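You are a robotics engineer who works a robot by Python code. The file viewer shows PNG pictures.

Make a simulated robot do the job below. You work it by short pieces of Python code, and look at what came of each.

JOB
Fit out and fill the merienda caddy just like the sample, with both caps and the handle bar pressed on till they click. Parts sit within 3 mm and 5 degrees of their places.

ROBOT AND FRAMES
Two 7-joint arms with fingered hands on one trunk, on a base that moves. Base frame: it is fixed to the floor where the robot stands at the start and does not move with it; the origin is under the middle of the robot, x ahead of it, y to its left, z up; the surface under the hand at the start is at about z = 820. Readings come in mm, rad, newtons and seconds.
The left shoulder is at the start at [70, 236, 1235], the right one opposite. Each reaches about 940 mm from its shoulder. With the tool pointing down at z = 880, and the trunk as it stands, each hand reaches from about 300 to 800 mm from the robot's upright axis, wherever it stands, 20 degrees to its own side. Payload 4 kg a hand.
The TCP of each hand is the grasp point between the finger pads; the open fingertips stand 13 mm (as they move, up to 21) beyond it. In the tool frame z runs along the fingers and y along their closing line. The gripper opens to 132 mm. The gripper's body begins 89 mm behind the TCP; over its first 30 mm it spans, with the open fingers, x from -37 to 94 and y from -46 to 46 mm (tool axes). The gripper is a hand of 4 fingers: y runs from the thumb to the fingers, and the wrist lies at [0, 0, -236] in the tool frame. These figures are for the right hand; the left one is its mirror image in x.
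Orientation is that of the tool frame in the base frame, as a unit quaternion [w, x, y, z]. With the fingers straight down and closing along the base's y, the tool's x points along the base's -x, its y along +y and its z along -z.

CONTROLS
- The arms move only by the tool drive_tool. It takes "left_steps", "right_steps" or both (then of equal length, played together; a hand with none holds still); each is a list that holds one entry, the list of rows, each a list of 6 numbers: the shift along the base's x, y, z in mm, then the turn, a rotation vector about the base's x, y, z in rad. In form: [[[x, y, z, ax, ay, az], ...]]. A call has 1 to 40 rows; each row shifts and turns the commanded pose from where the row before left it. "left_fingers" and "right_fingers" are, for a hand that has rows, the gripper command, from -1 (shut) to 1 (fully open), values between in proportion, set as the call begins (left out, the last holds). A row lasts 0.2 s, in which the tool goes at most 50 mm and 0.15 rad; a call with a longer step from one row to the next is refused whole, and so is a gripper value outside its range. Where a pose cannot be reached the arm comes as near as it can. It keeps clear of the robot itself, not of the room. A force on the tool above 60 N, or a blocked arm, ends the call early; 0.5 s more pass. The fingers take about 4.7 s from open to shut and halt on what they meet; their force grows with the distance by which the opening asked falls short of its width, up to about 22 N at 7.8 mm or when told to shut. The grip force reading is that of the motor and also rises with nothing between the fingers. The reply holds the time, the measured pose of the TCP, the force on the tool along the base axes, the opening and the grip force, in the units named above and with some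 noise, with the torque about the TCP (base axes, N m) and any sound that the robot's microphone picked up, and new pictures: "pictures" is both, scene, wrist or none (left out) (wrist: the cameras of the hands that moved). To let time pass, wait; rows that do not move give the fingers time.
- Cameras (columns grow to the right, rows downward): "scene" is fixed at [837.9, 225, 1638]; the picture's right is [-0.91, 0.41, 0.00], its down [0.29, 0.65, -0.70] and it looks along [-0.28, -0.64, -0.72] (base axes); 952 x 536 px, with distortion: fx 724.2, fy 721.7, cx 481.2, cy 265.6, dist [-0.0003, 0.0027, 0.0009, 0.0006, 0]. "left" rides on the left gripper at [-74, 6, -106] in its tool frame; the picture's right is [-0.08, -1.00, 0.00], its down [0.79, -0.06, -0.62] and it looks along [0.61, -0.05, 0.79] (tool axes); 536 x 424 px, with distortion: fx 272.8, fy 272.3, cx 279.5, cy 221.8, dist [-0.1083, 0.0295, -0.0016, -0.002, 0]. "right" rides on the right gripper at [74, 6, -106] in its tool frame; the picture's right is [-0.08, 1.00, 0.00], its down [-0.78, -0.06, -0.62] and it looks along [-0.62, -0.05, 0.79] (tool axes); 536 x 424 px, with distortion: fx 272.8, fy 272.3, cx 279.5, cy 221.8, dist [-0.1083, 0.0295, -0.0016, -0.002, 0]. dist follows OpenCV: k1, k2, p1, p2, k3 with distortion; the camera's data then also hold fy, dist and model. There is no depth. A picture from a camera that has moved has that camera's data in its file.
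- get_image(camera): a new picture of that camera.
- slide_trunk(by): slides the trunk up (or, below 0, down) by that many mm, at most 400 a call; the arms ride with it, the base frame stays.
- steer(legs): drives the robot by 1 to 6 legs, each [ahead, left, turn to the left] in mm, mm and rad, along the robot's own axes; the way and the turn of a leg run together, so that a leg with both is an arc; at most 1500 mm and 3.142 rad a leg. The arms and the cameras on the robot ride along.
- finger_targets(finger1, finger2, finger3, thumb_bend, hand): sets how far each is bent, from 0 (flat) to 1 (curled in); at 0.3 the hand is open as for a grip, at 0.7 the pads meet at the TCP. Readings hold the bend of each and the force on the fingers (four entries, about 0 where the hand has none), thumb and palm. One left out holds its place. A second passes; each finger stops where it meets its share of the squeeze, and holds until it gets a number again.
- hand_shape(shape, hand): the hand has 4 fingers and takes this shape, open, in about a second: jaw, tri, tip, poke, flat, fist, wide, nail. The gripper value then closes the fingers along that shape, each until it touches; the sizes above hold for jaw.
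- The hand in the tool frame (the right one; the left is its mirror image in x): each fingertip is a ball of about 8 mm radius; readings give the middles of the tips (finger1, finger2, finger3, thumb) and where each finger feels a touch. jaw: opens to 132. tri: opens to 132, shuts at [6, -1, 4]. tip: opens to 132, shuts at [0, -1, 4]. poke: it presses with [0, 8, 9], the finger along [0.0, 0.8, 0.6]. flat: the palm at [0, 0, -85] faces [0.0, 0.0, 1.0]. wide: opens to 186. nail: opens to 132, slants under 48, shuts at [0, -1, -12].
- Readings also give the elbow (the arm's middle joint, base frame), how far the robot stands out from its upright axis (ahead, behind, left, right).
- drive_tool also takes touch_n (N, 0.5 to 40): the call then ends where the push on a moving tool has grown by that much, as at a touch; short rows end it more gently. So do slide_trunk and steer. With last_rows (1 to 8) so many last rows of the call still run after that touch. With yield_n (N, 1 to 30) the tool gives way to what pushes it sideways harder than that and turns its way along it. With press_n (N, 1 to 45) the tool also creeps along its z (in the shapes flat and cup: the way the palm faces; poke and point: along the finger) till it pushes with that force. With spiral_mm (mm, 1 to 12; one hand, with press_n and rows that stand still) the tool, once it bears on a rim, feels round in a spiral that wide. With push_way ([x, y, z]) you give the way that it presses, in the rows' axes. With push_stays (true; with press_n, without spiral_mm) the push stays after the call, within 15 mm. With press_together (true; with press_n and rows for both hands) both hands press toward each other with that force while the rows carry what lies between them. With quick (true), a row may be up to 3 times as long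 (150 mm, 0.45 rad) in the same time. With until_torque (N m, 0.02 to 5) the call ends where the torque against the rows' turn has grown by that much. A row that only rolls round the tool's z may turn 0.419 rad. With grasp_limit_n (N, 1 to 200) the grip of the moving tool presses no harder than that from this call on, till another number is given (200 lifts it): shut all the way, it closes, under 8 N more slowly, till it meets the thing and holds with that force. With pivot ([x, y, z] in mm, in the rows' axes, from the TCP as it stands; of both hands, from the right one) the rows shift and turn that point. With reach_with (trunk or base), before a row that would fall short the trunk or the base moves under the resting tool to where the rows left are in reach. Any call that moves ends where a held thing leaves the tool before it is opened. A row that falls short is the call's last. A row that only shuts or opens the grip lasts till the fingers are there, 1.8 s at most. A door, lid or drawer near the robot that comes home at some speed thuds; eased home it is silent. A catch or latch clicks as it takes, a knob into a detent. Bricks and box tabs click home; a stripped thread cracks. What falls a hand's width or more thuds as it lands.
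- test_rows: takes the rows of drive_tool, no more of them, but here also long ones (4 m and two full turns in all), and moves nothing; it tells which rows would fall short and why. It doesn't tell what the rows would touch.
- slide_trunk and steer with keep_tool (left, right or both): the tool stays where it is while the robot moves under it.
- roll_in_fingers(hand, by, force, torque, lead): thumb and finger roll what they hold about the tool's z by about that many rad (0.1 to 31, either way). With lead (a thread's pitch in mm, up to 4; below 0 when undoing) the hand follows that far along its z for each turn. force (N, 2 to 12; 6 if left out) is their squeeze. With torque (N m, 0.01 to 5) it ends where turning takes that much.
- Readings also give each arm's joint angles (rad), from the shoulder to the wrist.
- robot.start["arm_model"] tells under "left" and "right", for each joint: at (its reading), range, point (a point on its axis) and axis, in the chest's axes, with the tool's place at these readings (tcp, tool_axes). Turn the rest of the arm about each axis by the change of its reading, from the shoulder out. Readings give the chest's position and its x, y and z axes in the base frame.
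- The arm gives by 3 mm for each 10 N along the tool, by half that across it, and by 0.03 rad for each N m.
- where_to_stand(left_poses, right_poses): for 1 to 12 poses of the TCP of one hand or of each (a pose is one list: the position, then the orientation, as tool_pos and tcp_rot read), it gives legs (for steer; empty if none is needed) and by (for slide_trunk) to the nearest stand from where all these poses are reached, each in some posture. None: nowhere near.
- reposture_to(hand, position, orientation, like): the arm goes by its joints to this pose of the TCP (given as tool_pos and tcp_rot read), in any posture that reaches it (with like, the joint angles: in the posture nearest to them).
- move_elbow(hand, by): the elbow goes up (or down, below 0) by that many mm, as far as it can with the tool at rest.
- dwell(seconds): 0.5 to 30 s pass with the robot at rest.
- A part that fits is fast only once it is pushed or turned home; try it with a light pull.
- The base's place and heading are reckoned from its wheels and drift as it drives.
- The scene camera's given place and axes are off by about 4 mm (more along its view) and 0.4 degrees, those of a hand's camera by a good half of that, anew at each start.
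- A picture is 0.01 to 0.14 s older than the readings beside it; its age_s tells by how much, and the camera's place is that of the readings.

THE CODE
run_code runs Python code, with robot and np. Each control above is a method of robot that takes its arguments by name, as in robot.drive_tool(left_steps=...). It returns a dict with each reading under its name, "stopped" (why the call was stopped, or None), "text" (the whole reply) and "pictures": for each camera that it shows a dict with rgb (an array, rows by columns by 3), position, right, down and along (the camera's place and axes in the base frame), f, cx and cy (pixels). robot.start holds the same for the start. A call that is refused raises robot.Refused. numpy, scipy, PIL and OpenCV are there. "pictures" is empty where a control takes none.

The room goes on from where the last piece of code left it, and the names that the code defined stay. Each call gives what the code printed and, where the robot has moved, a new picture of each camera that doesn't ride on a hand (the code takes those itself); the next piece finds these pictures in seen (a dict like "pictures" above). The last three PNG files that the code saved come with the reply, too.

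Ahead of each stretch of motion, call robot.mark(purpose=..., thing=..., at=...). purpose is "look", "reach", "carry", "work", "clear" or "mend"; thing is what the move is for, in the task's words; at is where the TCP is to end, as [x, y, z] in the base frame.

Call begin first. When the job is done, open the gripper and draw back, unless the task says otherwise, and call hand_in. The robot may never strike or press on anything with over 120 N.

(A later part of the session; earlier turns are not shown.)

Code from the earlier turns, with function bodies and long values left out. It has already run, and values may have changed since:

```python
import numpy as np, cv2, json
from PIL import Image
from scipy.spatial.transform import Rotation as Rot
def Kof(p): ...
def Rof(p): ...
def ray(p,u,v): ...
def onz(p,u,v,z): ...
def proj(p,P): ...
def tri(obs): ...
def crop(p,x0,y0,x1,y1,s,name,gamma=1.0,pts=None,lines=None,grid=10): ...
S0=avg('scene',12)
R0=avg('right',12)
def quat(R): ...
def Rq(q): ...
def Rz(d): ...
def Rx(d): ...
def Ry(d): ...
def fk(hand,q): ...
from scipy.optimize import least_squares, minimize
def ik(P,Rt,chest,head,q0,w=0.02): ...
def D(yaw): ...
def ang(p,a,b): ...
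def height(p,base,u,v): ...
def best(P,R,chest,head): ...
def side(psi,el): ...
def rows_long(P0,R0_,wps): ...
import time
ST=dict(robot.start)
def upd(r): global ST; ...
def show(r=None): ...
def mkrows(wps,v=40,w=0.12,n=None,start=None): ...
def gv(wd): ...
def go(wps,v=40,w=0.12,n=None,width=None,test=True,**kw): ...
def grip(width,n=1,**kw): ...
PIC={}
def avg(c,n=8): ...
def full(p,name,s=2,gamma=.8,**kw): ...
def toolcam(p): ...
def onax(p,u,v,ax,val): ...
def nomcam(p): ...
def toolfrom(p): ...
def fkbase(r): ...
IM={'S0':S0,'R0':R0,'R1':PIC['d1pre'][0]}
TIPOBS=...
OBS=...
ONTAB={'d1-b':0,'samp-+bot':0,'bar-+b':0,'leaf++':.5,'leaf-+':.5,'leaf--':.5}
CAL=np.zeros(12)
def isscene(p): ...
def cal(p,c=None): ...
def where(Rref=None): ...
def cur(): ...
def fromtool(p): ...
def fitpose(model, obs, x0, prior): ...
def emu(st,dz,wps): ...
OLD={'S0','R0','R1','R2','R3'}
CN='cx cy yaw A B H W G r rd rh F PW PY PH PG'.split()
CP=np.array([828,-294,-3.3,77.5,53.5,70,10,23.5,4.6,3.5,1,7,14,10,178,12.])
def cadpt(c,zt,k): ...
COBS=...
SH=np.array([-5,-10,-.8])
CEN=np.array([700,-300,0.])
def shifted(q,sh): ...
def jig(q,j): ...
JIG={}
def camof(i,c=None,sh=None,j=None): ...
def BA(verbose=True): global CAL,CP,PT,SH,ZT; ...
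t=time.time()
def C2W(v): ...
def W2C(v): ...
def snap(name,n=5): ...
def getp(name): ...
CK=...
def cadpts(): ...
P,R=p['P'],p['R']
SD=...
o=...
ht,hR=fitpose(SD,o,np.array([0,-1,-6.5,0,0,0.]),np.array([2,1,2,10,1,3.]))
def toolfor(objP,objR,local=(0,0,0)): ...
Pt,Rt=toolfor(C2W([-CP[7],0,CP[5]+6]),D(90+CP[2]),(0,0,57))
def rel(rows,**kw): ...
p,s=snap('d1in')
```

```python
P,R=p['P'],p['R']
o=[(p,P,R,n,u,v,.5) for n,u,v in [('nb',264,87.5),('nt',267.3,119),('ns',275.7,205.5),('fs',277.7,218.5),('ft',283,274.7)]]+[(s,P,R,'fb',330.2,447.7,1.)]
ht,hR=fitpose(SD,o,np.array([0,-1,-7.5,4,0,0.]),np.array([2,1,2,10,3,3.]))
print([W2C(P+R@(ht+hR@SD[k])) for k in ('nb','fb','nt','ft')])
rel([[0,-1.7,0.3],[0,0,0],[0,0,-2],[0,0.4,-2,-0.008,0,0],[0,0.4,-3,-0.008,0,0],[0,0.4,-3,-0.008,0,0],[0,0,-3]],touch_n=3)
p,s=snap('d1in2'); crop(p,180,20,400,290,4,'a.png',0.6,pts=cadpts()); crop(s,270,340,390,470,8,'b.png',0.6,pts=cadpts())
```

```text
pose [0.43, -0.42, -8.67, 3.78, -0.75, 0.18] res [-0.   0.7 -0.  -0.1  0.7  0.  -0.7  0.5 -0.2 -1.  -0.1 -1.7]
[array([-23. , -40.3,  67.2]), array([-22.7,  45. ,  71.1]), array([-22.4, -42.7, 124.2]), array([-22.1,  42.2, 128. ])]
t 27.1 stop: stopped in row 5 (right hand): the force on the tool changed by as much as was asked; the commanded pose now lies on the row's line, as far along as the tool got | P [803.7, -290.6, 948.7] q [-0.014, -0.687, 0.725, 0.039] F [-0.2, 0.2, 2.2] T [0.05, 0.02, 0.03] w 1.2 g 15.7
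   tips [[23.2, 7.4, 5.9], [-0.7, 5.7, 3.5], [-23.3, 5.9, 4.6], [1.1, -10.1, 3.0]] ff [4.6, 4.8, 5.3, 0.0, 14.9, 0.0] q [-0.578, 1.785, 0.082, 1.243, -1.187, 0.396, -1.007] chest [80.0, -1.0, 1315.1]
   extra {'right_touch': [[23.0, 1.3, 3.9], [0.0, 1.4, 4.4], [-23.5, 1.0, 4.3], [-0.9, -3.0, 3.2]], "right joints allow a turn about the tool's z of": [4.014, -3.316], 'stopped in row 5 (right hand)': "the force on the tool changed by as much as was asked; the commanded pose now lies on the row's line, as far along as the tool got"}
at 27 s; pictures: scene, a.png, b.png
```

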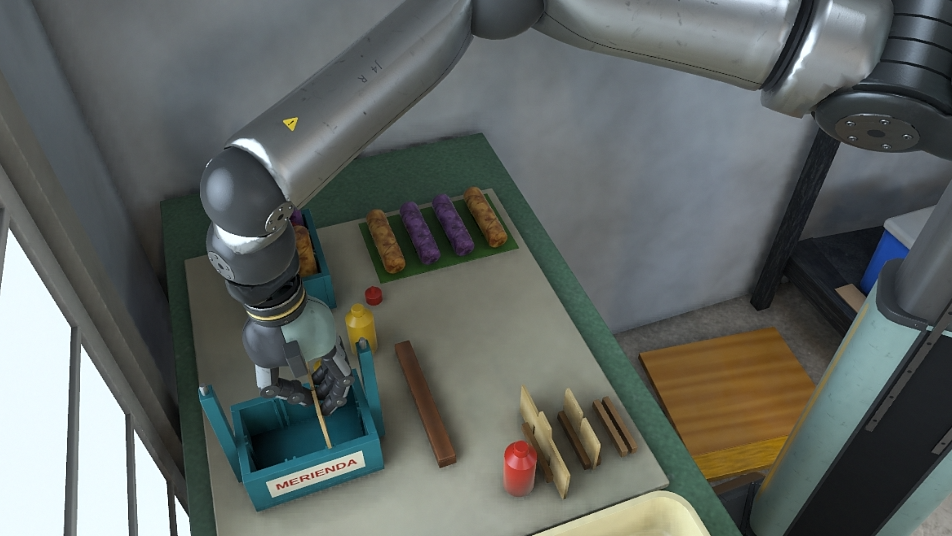

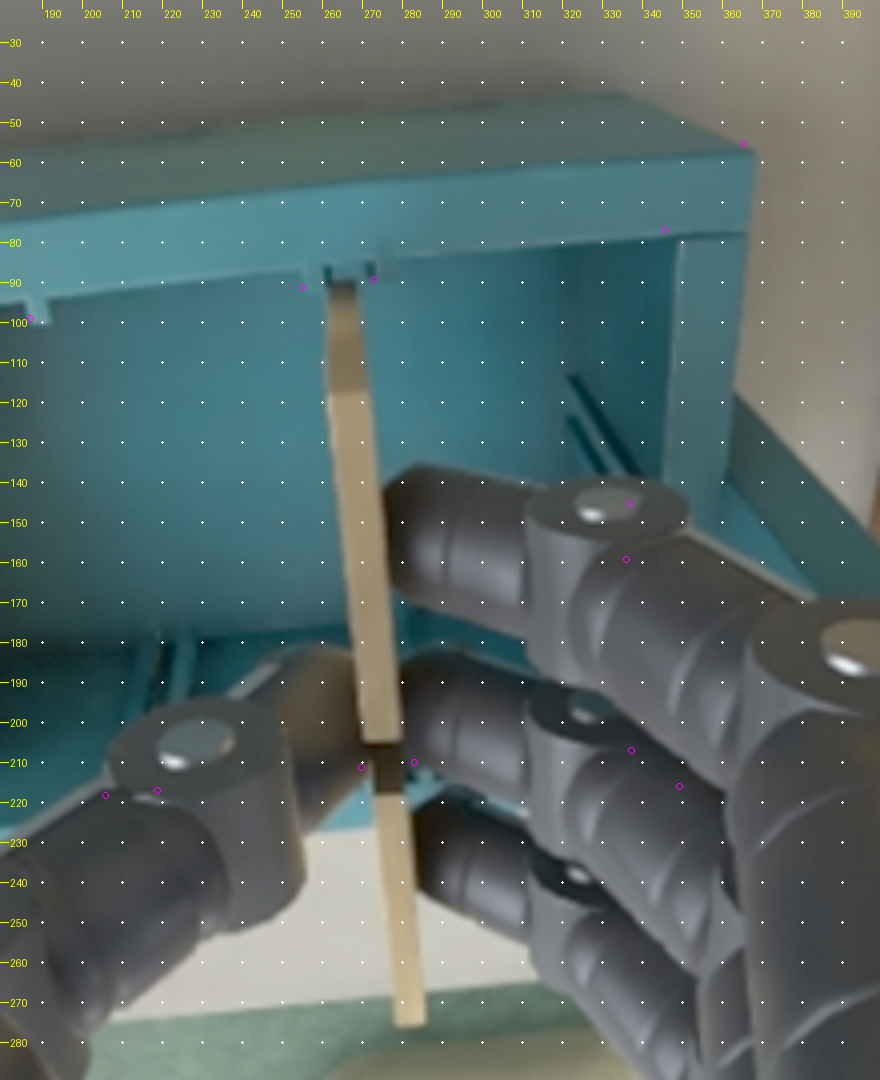

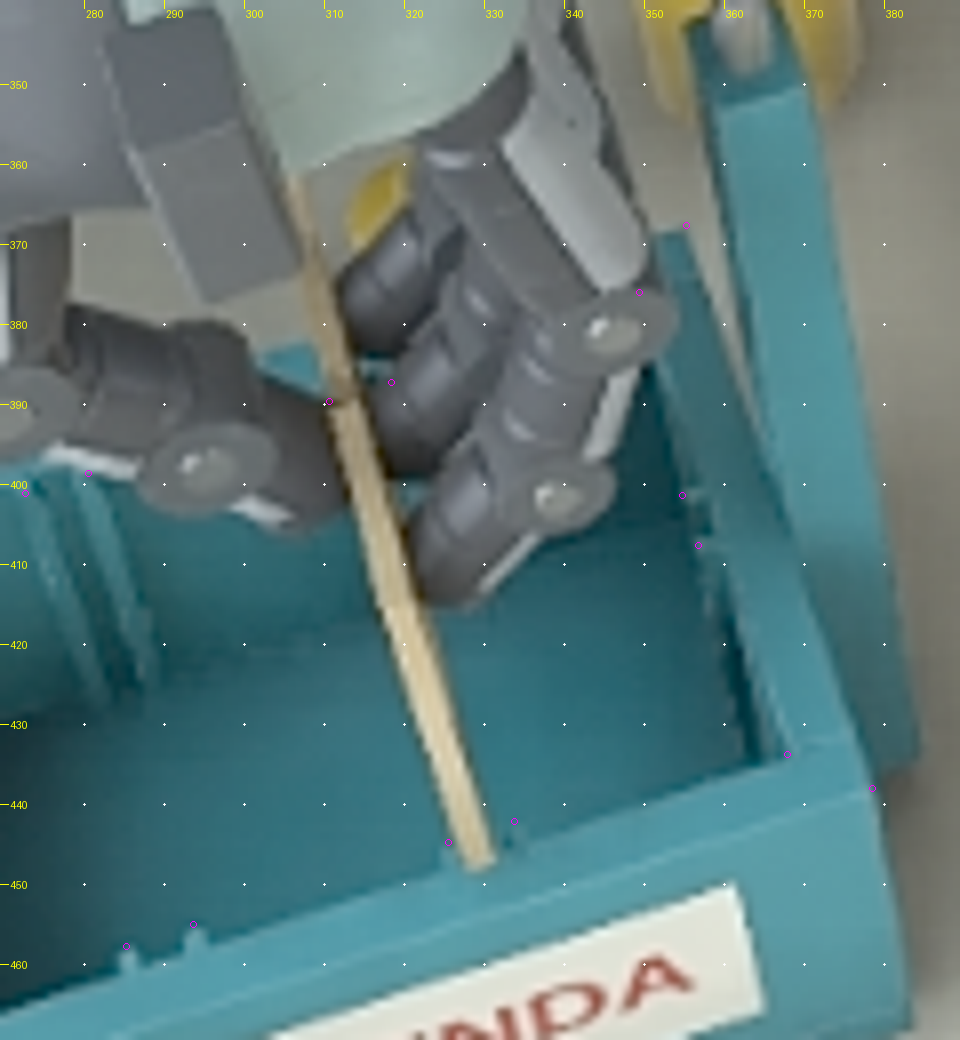

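```python
def localize(p,obs,prior=(1,1,1,3,3,3)):
    X=[cadpt(CP,ZT,k) for k in obs]; U=np.array(list(obs.values()))
    f=lambda j:np.r_[((proj(jig(p,j),X)-U)/.4).ravel(),j/prior]
    o=least_squares(f,np.zeros(6)); print('jig',o.x,'res',f(o.x)[:-6]*.4); return jig(p,o.x)
pj=localize(p,{('to',-1,-1):(368.3,56.5),('ti',-1,-1):(348.5,78.3),('ry',-1,1,-1):(189.5,100.5),('ry',-1,-1,1):(257.5,92.3)})
P,R=pj['P'],pj['R']
o=[(pj,P,R,n,u,v,.5) for n,u,v in [('nb',265,89.3),('nt',266.3,117.5),('ns',275,204.7),('fs',277,218),('ft',282.3,275.7)]]+[(s,P,R,'fb',329.6,447.8,1.)]
ht,hR=fitpose(SD,o,np.array([0,-1,-8,4,0,0.]),np.array([2,1,2,10,3,3.]))
print([W2C(P+R@(ht+hR@SD[k])) for k in ('nb','fb','nt','ft')])
Pt,Rt=toolfor(C2W([-CP[7],0,CP[5]+4]),D(90+CP[2]),(0,0,57)); dP=Pt-P; dR=Rot.from_matrix(Rt@R.T).as_rotvec(); print(dP,np.degrees(dR))
rel([[0,0,dP[2]*.7],list(dP*[.5,.5,.3])+list(dR/2),list(dP*[.5,.5,0])+list(dR/2)])
p,s=snap('d1in3'); crop(p,180,20,400,290,4,'a.png',0.6,pts=cadpts()); crop(s,270,340,390,470,8,'b.png',0.6,pts=cadpts())
```

```text
jig [ 1.2 -0.6 -0.8  0.  -0.8 -0.3] res [-0.1  0.2 -0.1 -0.2 -0.1 -0.2  0.2  0.2]
pose [0.7, -0.75, -8.55, 3.04, -2.19, 0.17] res [-0.   0.6  0.1 -0.3  0.5  0.2 -0.8  0.6  0.1 -1.  -0.1 -1.3]
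[array([-22.3, -40.4,  64.1]), array([-22. ,  44.8,  70.2]), array([-21.1, -44.3, 121. ]), array([-20.7,  40.5, 127. ])]
[-1.9  1.4  6.2] [-4.1 -1.   0.2]
t 28.2 stop: None | P [802.8, -290.4, 954.2] q [-0.037, -0.687, 0.726, 0.004] F [-0.5, 0.5, -0.6] T [0.03, -0.01, -0.01] w 1.0 g 16.1
   tips [[23.2, 7.4, 5.9], [-0.7, 5.6, 5.7], [-22.6, 6.5, 4.1], [1.1, -10.1, 3.0]] ff [4.6, 4.8, 4.7, 0.0, 14.7, 0.1] q [-0.555, 1.806, 0.072, 1.309, -1.213, 0.311, -0.944] chest [80.3, -1.0, 1315.1]
   extra {'right_touch': [[22.7, 0.0, 4.0], [0.2, 0.9, 3.5], [-22.8, 1.1, 4.0], [-0.3, -2.7, 3.9]], "right joints allow a turn about the tool's z of": [4.014, -3.142]}
at 28 s; pictures: scene, a.png, b.png
```

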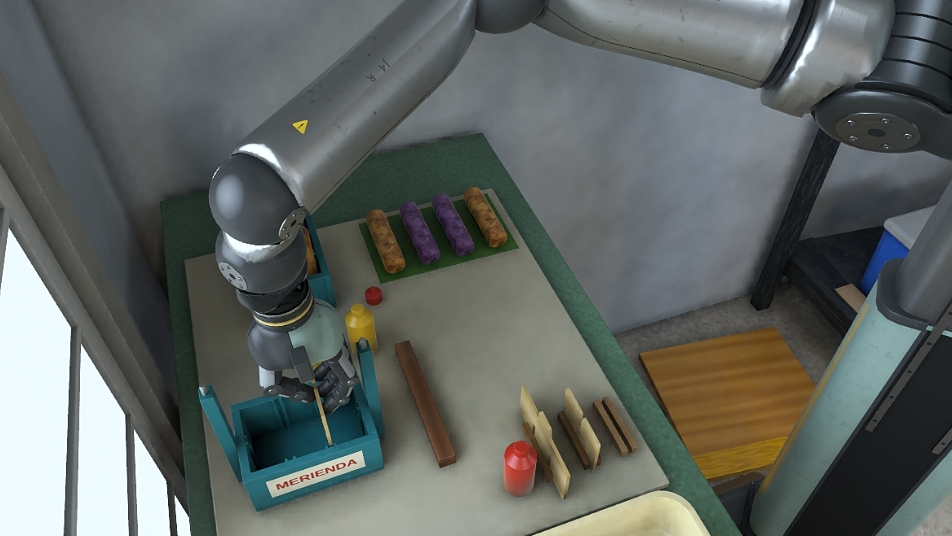

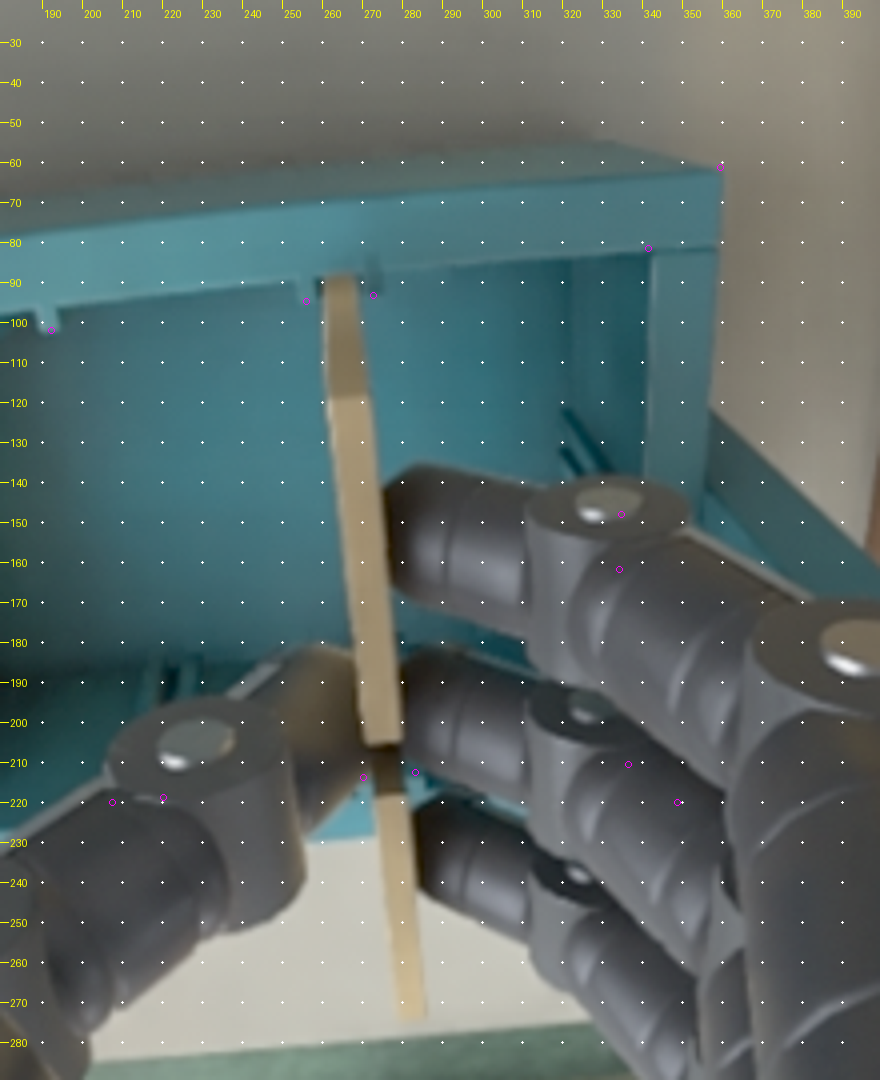

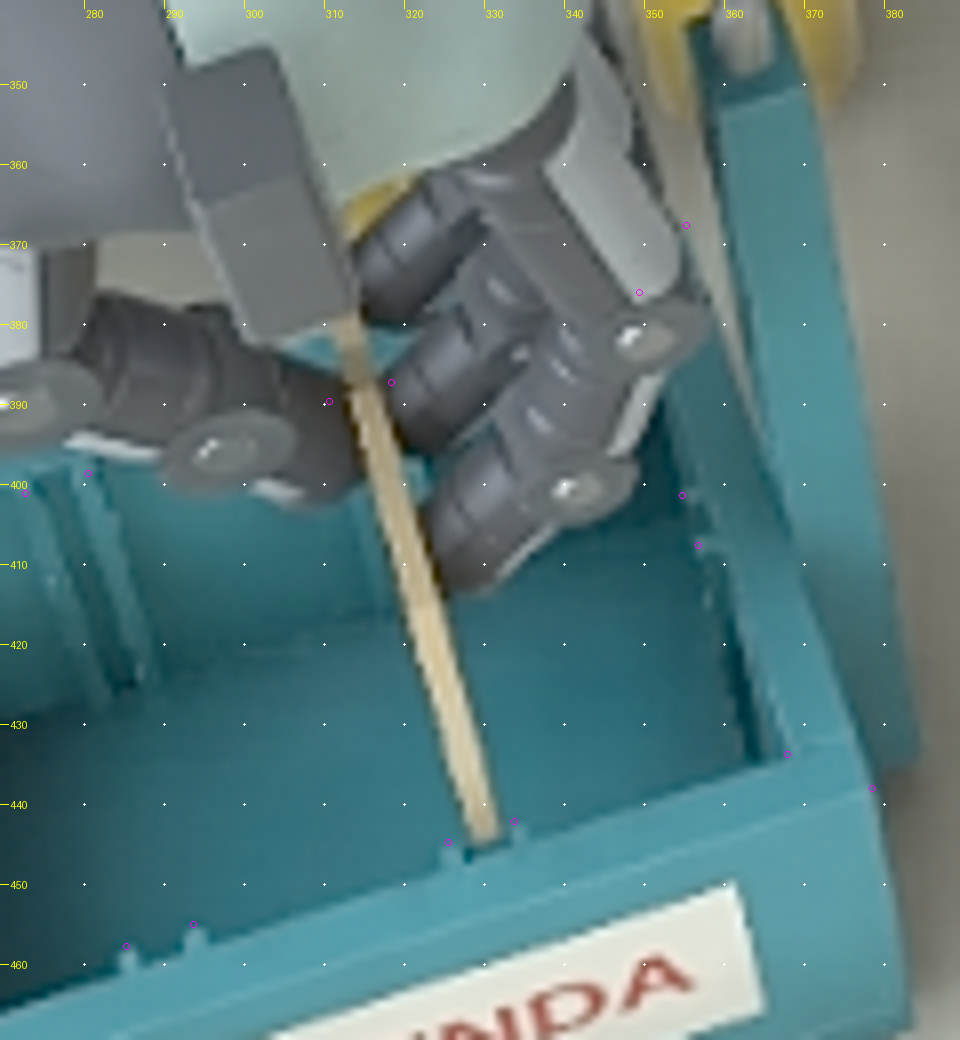

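```python
rel([[0.3,1.3,-0.5],[0,0,-1.5],[0,0,-2],[0,0,-2],[0,0,-3],[0,0,-4],[0,0,-5],[0,0,-5]],touch_n=3)
p,s=snap('d1in4'); crop(p,180,20,400,290,4,'a.png',0.6,pts=cadpts()); crop(s,270,340,390,470,8,'b.png',0.6,pts=cadpts())
```

```text
t 29.6 stop: stopped in row 5 (right hand): the force on the tool changed by as much as was asked; the commanded pose now lies on the row's line, as far along as the tool got | P [802.4, -288.0, 952.3] q [-0.037, -0.687, 0.726, 0.005] F [0.5, -0.3, 1.5] T [0.0, 0.02, 0.0] w 1.5 g 16.0
   tips [[23.2, 7.4, 5.9], [0.0, 5.9, 4.3], [-22.7, 7.1, 5.0], [1.1, -10.1, 3.0]] ff [4.7, 5.0, 4.7, 0.1, 15.1, 0.0] q [-0.565, 1.808, 0.075, 1.314, -1.204, 0.312, -0.935] chest [80.4, -1.1, 1315.1]
   extra {'right_touch': [[23.1, 1.5, 4.1], [-0.4, 1.5, 3.7], [-23.4, 1.1, 4.5], [0.2, -3.3, 2.8]], "right joints allow a turn about the tool's z of": [4.014, -3.142], 'stopped in row 5 (right hand)': "the force on the tool changed by as much as was asked; the commanded pose now lies on the row's line, as far along as the tool got"}
at 30 s; pictures: scene, a.png, b.png
```

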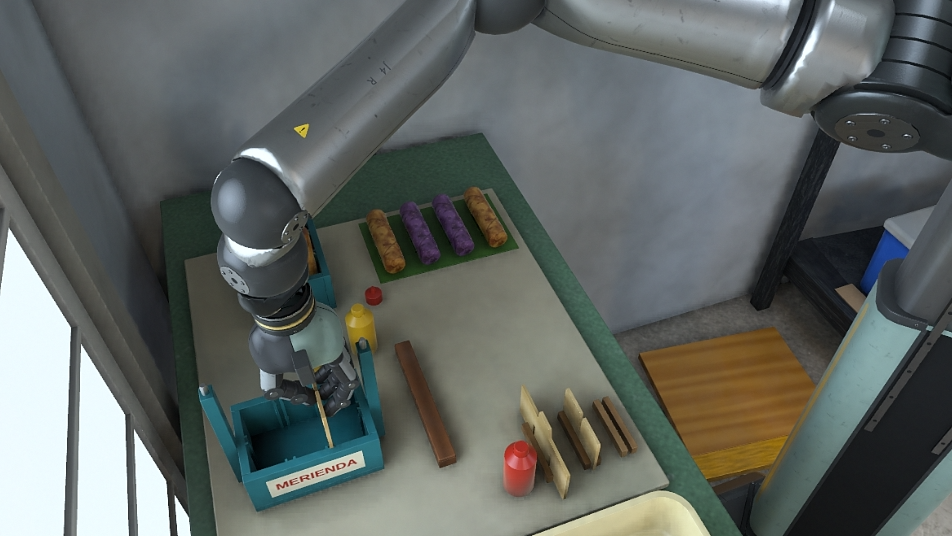

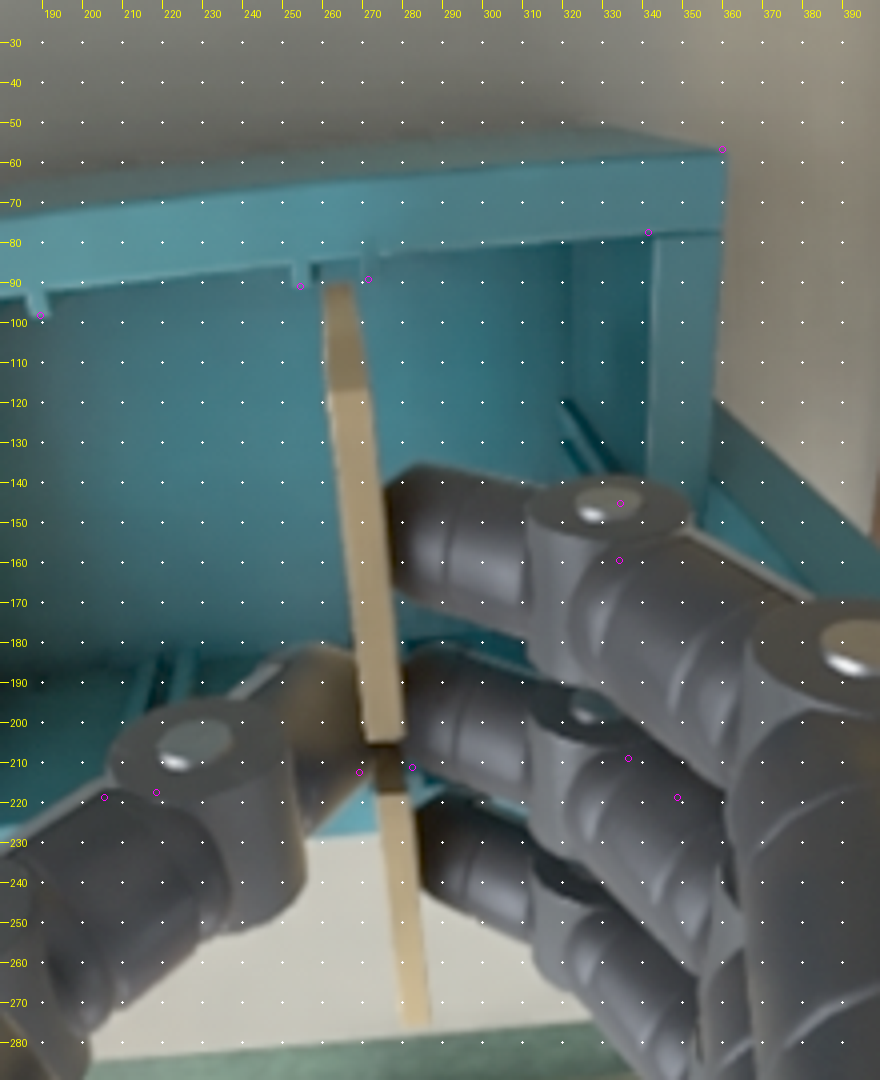

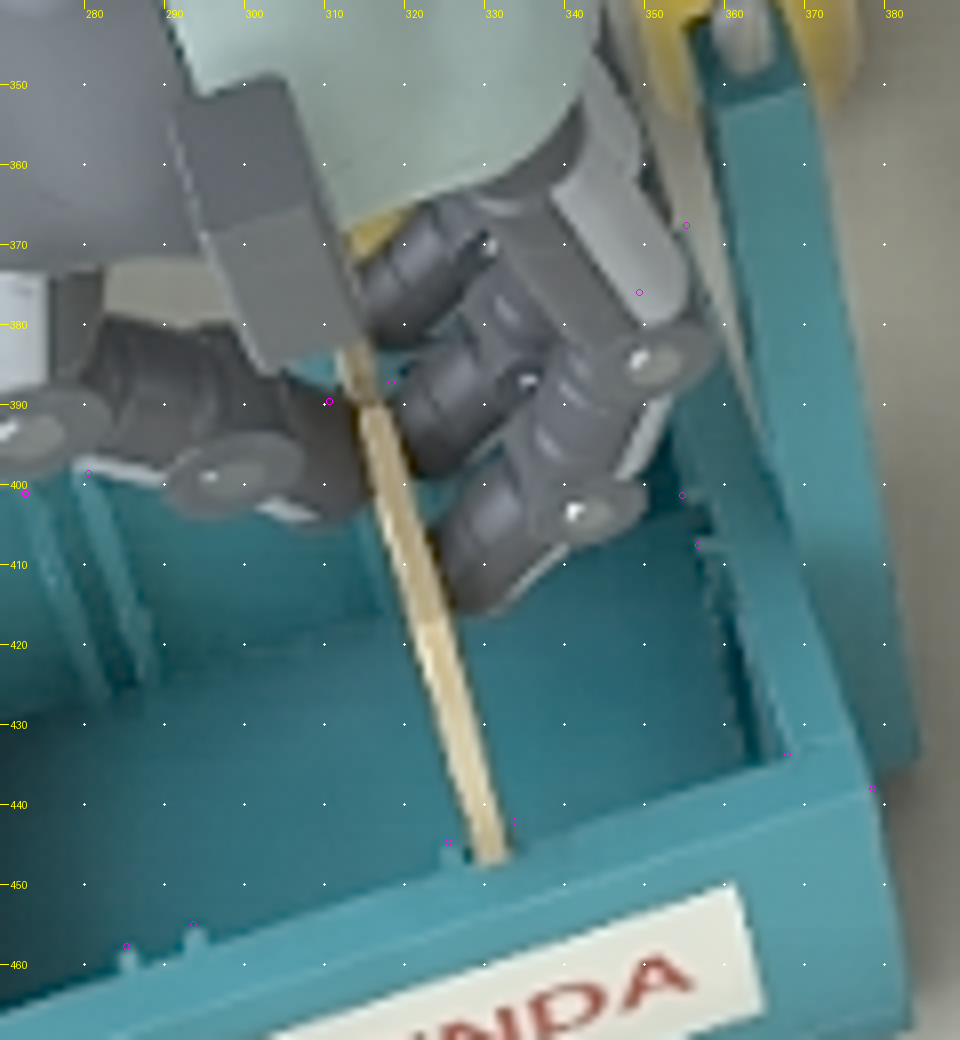

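```python
rel([[0.4,-1.3,0],[0.3,-1.2,0]])
p,s=snap('d1in5'); crop(p,180,20,400,290,4,'a.png',0.6,pts=cadpts()); crop(s,270,340,390,470,8,'b.png',0.6,pts=cadpts())
```

```text
t 30.2 stop: None | P [803.0, -290.8, 952.4] q [-0.039, -0.686, 0.726, 0.003] F [0.2, 0.1, -0.4] T [0.02, 0.01, -0.04] w 1.5 g 16.2
   tips [[23.2, 7.4, 5.9], [0.0, 5.9, 4.3], [-22.7, 7.1, 5.0], [1.1, -10.1, 3.0]] ff [4.7, 5.1, 4.7, 0.0, 15.0, 0.0] q [-0.567, 1.808, 0.073, 1.307, -1.203, 0.316, -0.942] chest [80.3, -1.1, 1315.1]
   extra {'right_touch': [[23.1, 1.2, 3.8], [-0.2, 0.8, 3.6], [-23.2, 0.9, 3.6], [-0.1, -3.8, 2.1]], "right joints allow a turn about the tool's z of": [4.014, -3.142]}
at 30 s; pictures: scene, a.png, b.png
```

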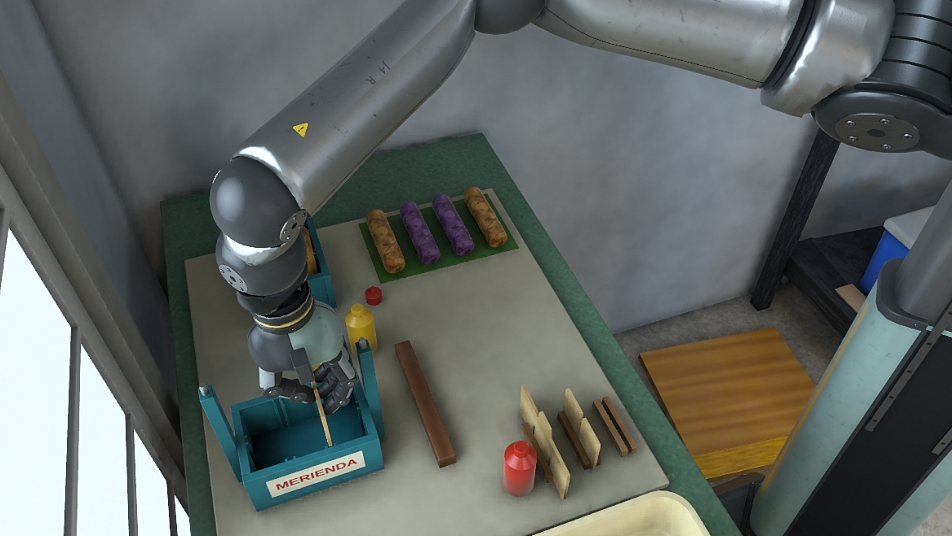

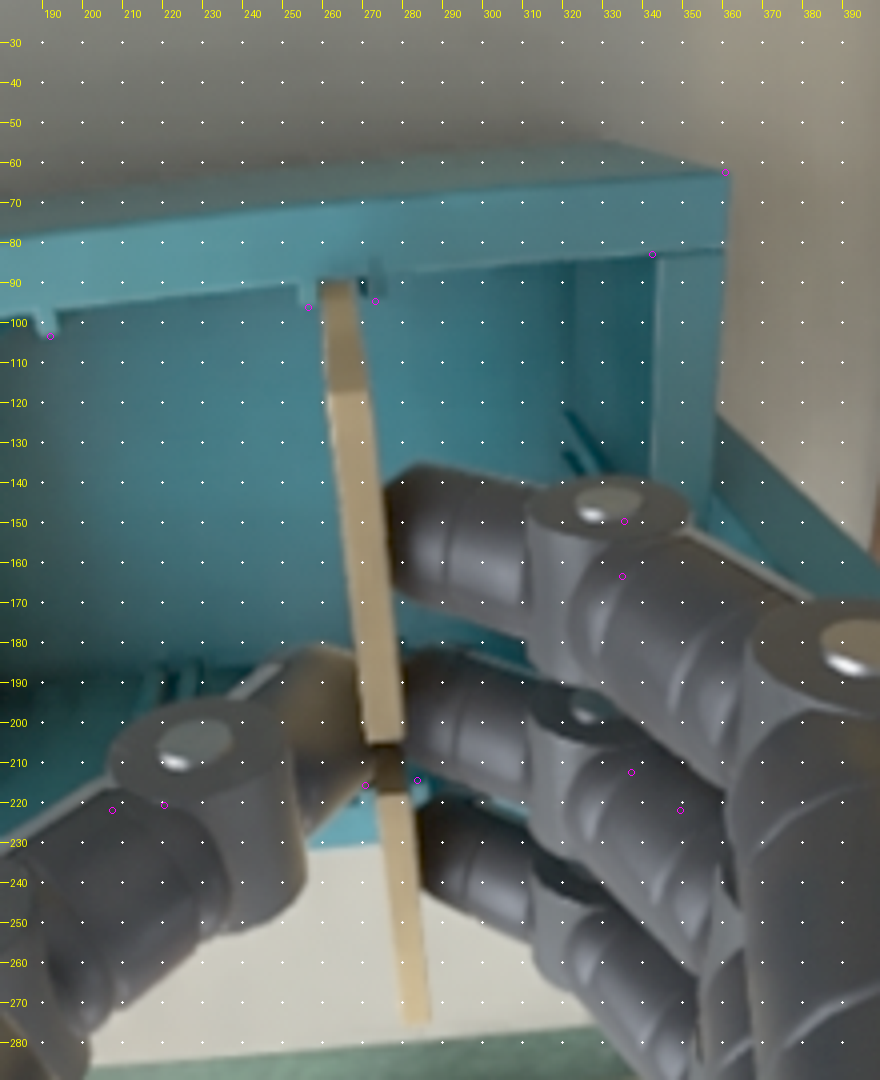

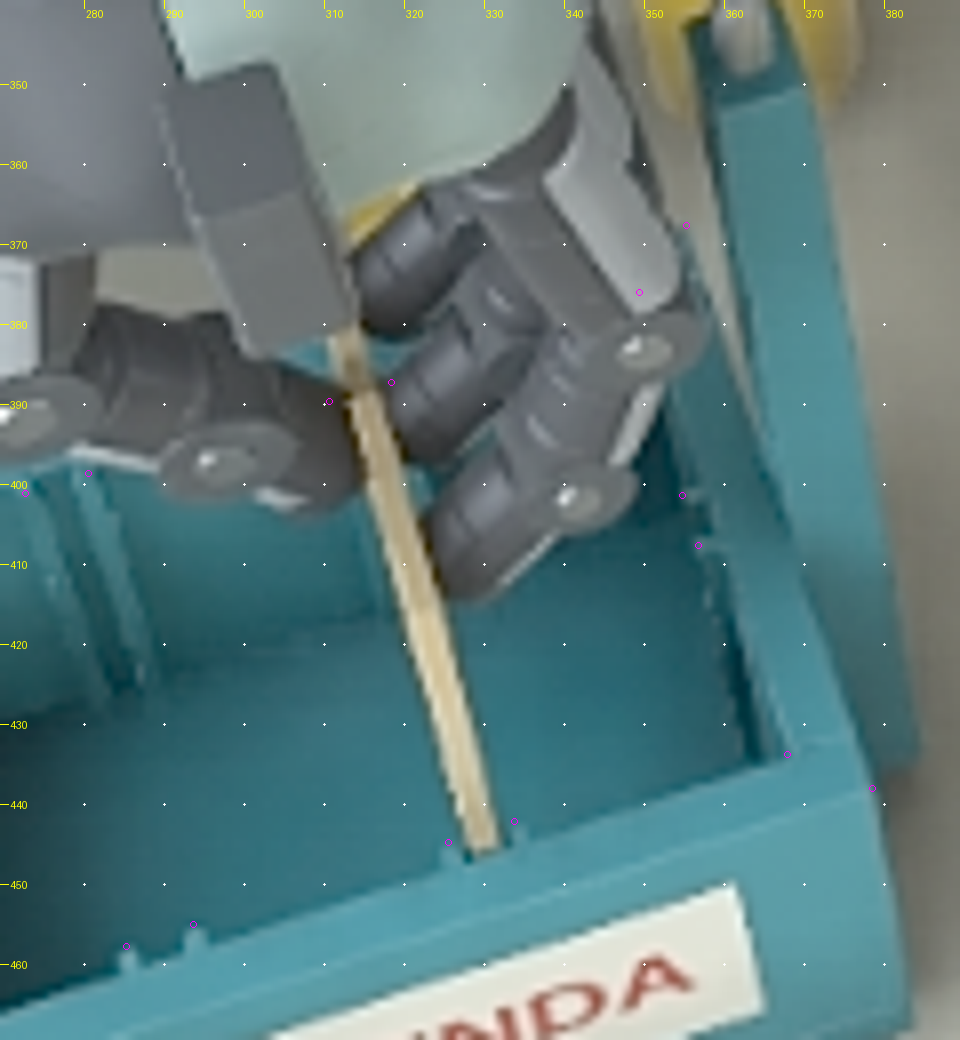

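```python
rel([[0,0,-2],[0,0,-3]]+[[0,0.05,-5]]*10+[[0,0,-2]]*6,touch_n=5)
p,s=snap('d1in6'); crop(p,140,20,420,330,3,'a.png',0.6,pts=cadpts()); crop(s,270,360,390,490,8,'b.png',0.6,pts=cadpts())
```

```text
t 34.1 stop: stopped in row 17 (right hand): the force on the tool changed by as much as was asked; the commanded pose now lies on the row's line, as far along as the tool got | P [804.1, -290.5, 892.6] q [-0.038, -0.687, 0.726, 0.004] F [-0.4, 0.3, 0.2] T [-0.03, 0.0, -0.01] w 1.8 g 15.7
   tips [[23.2, 7.4, 5.9], [0.2, 7.1, 4.6], [-22.7, 7.1, 5.0], [0.3, -8.8, 3.3]] ff [5.8, 5.3, 4.6, 0.0, 15.5, 0.0] q [-0.876, 1.848, 0.159, 1.274, -0.977, 0.37, -0.852] chest [79.9, -0.7, 1315.1]
   extra {'right_touch': [[23.7, 1.0, 4.1], [-0.6, 1.3, 5.0], [-22.6, 0.7, 3.4], [0.0, -3.1, 3.5]], "right joints allow a turn about the tool's z of": [3.84, -3.142], 'stopped in row 17 (right hand)': "the force on the tool changed by as much as was asked; the commanded pose now lies on the row's line, as far along as the tool got"}
at 34 s; pictures: scene, a.png, b.png
```

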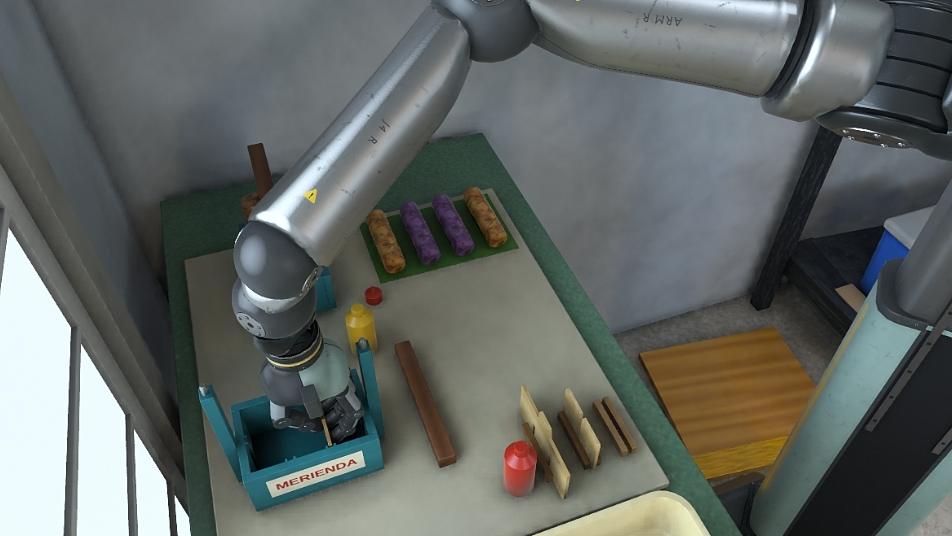

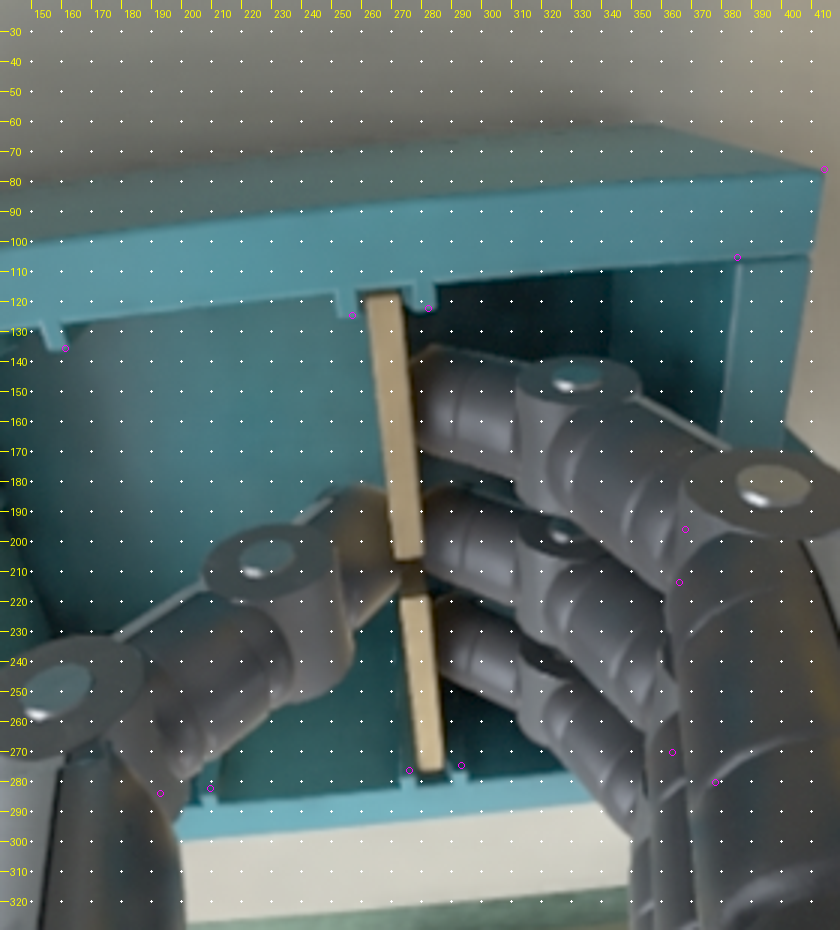

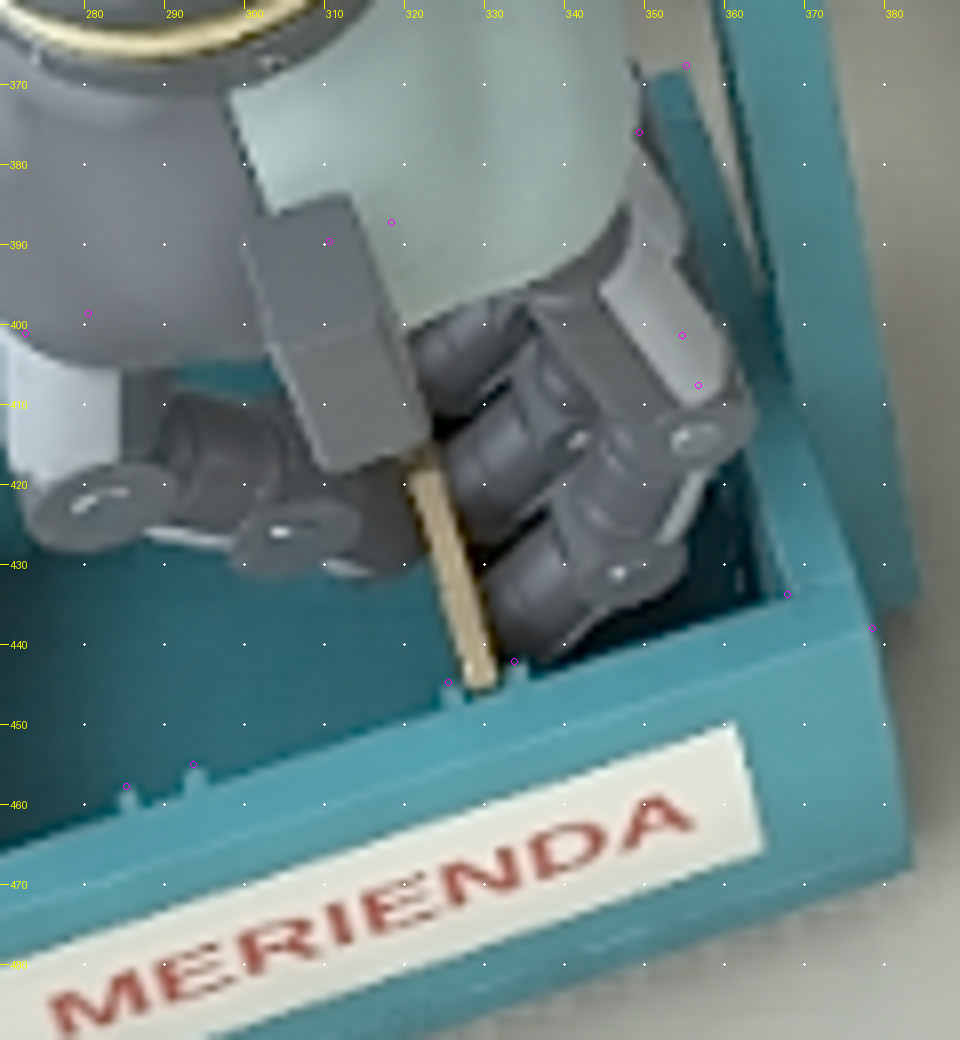

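```python
robot.mark(purpose='clear',thing='first short divider',at=[815,-280,945])
grip(13)
Y2=-93.8
wp=[([807,-290,920],cur()[1]),([822,-255,960],D(87)),([795,-180,975],D(60)),([650,-172,965],D(-20)),([545,-171,940],D(-80)),([519,-171,915],D(Y2))]
print(robot.test_rows(right_steps=[mkrows(wp,w=.14)])['text'].split('\n')[0],len(mkrows(wp,w=.14)))
robot.mark(purpose='reach',thing='second short divider',at=[518,-171,882])
go(wp,w=.14)
p,s=snap('d2pre'); full(p,'a.png',pts=[PT[k] for k in PT if k[0] in 'dtrb'])
```

```text
t 35.5 stop: None | P [804.4, -290.8, 892.1] q [-0.038, -0.687, 0.726, 0.004] F [-0.2, 0.7, 0.7] T [0.02, 0.04, -0.02] w 13.4 g 0.1
   tips [[23.2, 13.8, 4.9], [-0.3, 14.0, 5.1], [-22.9, 14.4, 4.6], [0.1, -15.0, 3.1]] ff [0.0, 0.1, 0.0, 0.0, 0.1, 0.1] q [-0.876, 1.847, 0.159, 1.274, -0.976, 0.37, -0.852] chest [80.3, -1.0, 1315.1]
   extra {'right_mean force': [-0.08, 0.51, 0.65], "right joints allow a turn about the tool's z of": [3.84, -3.142]}
every row is in reach 27
t 42.0 stop: None | P [517.6, -170.7, 915.7] q [0.0, 0.73, 0.684, -0.004] F [0.4, -0.4, -0.4] T [0.0, 0.01, 0.0] w 13.6 g 0.1
   tips [[23.2, 13.8, 4.9], [-0.3, 14.0, 5.1], [-22.9, 14.4, 4.6], [-0.8, -16.6, 2.8]] ff [0.1, 0.0, 0.0, 0.0, 0.1, 0.0] q [0.251, 1.897, -0.913, 2.478, -0.908, -0.26, 2.974] chest [79.6, -1.1, 1315.8]
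   extra {"right joints allow a turn about the tool's z of": [0.0, -5.934]}
at 42 s; pictures: scene, a.png
```

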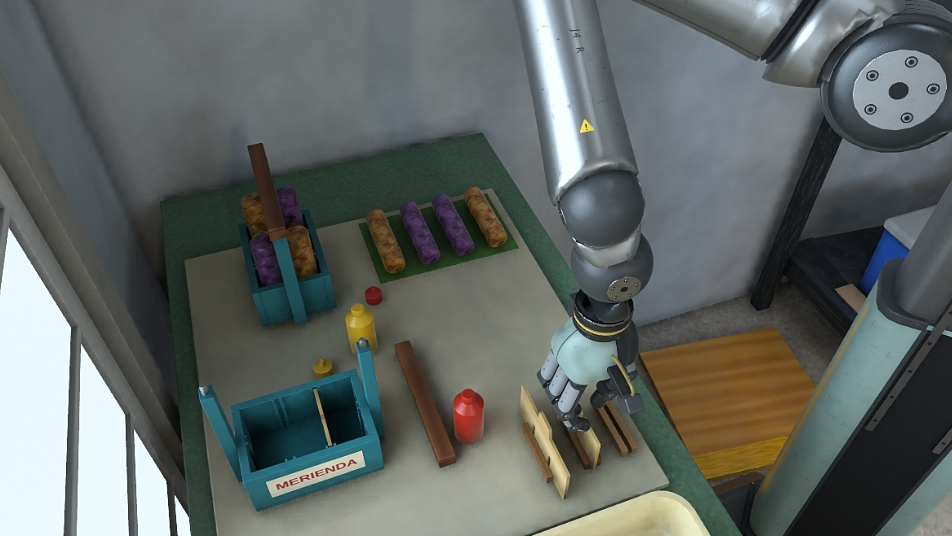

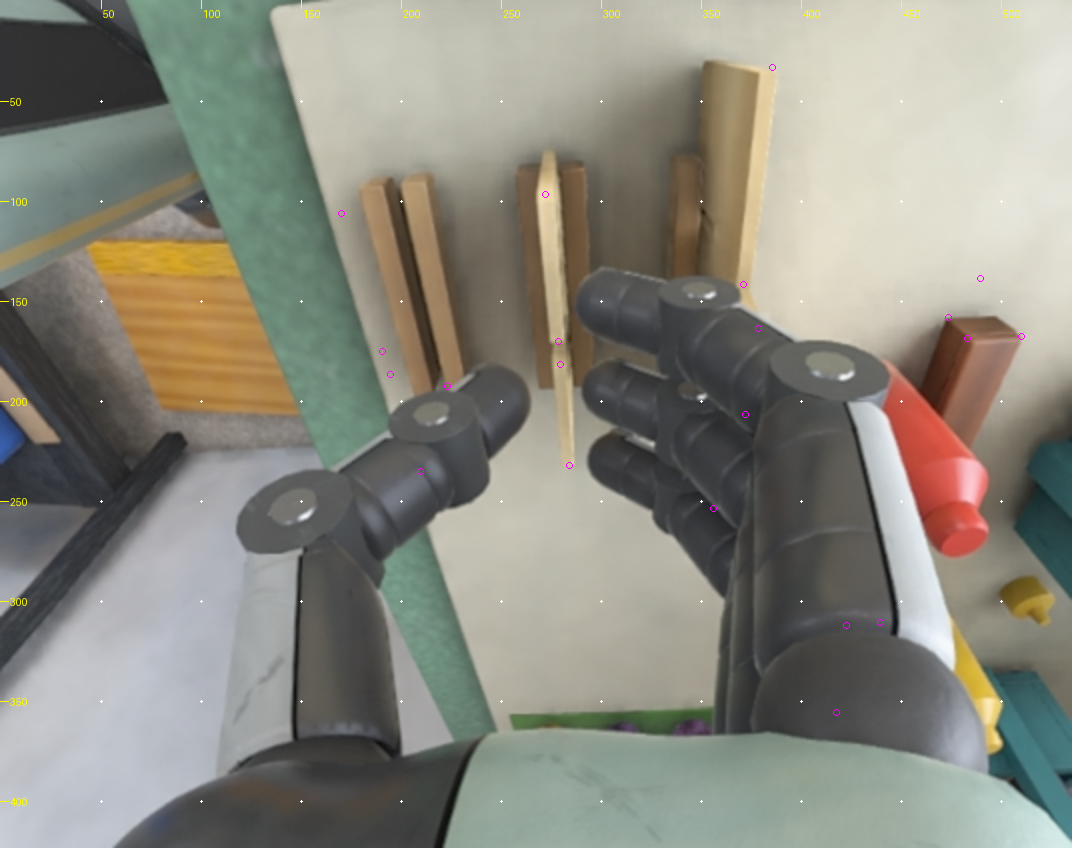

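```python
p,s=snap('d2pre')
crop(p,240,20,400,245,5,'a.png',1.2); crop(p,430,140,536,385,5,'b.png',0.8)
d=np.abs(s['rgb'].astype(int)-S0['rgb']).max(2); Image.fromarray(np.clip(d*4,0,255).astype(np.uint8)).save('c.png')
```

```text
at 42 s; pictures: a.png, b.png, c.png
```

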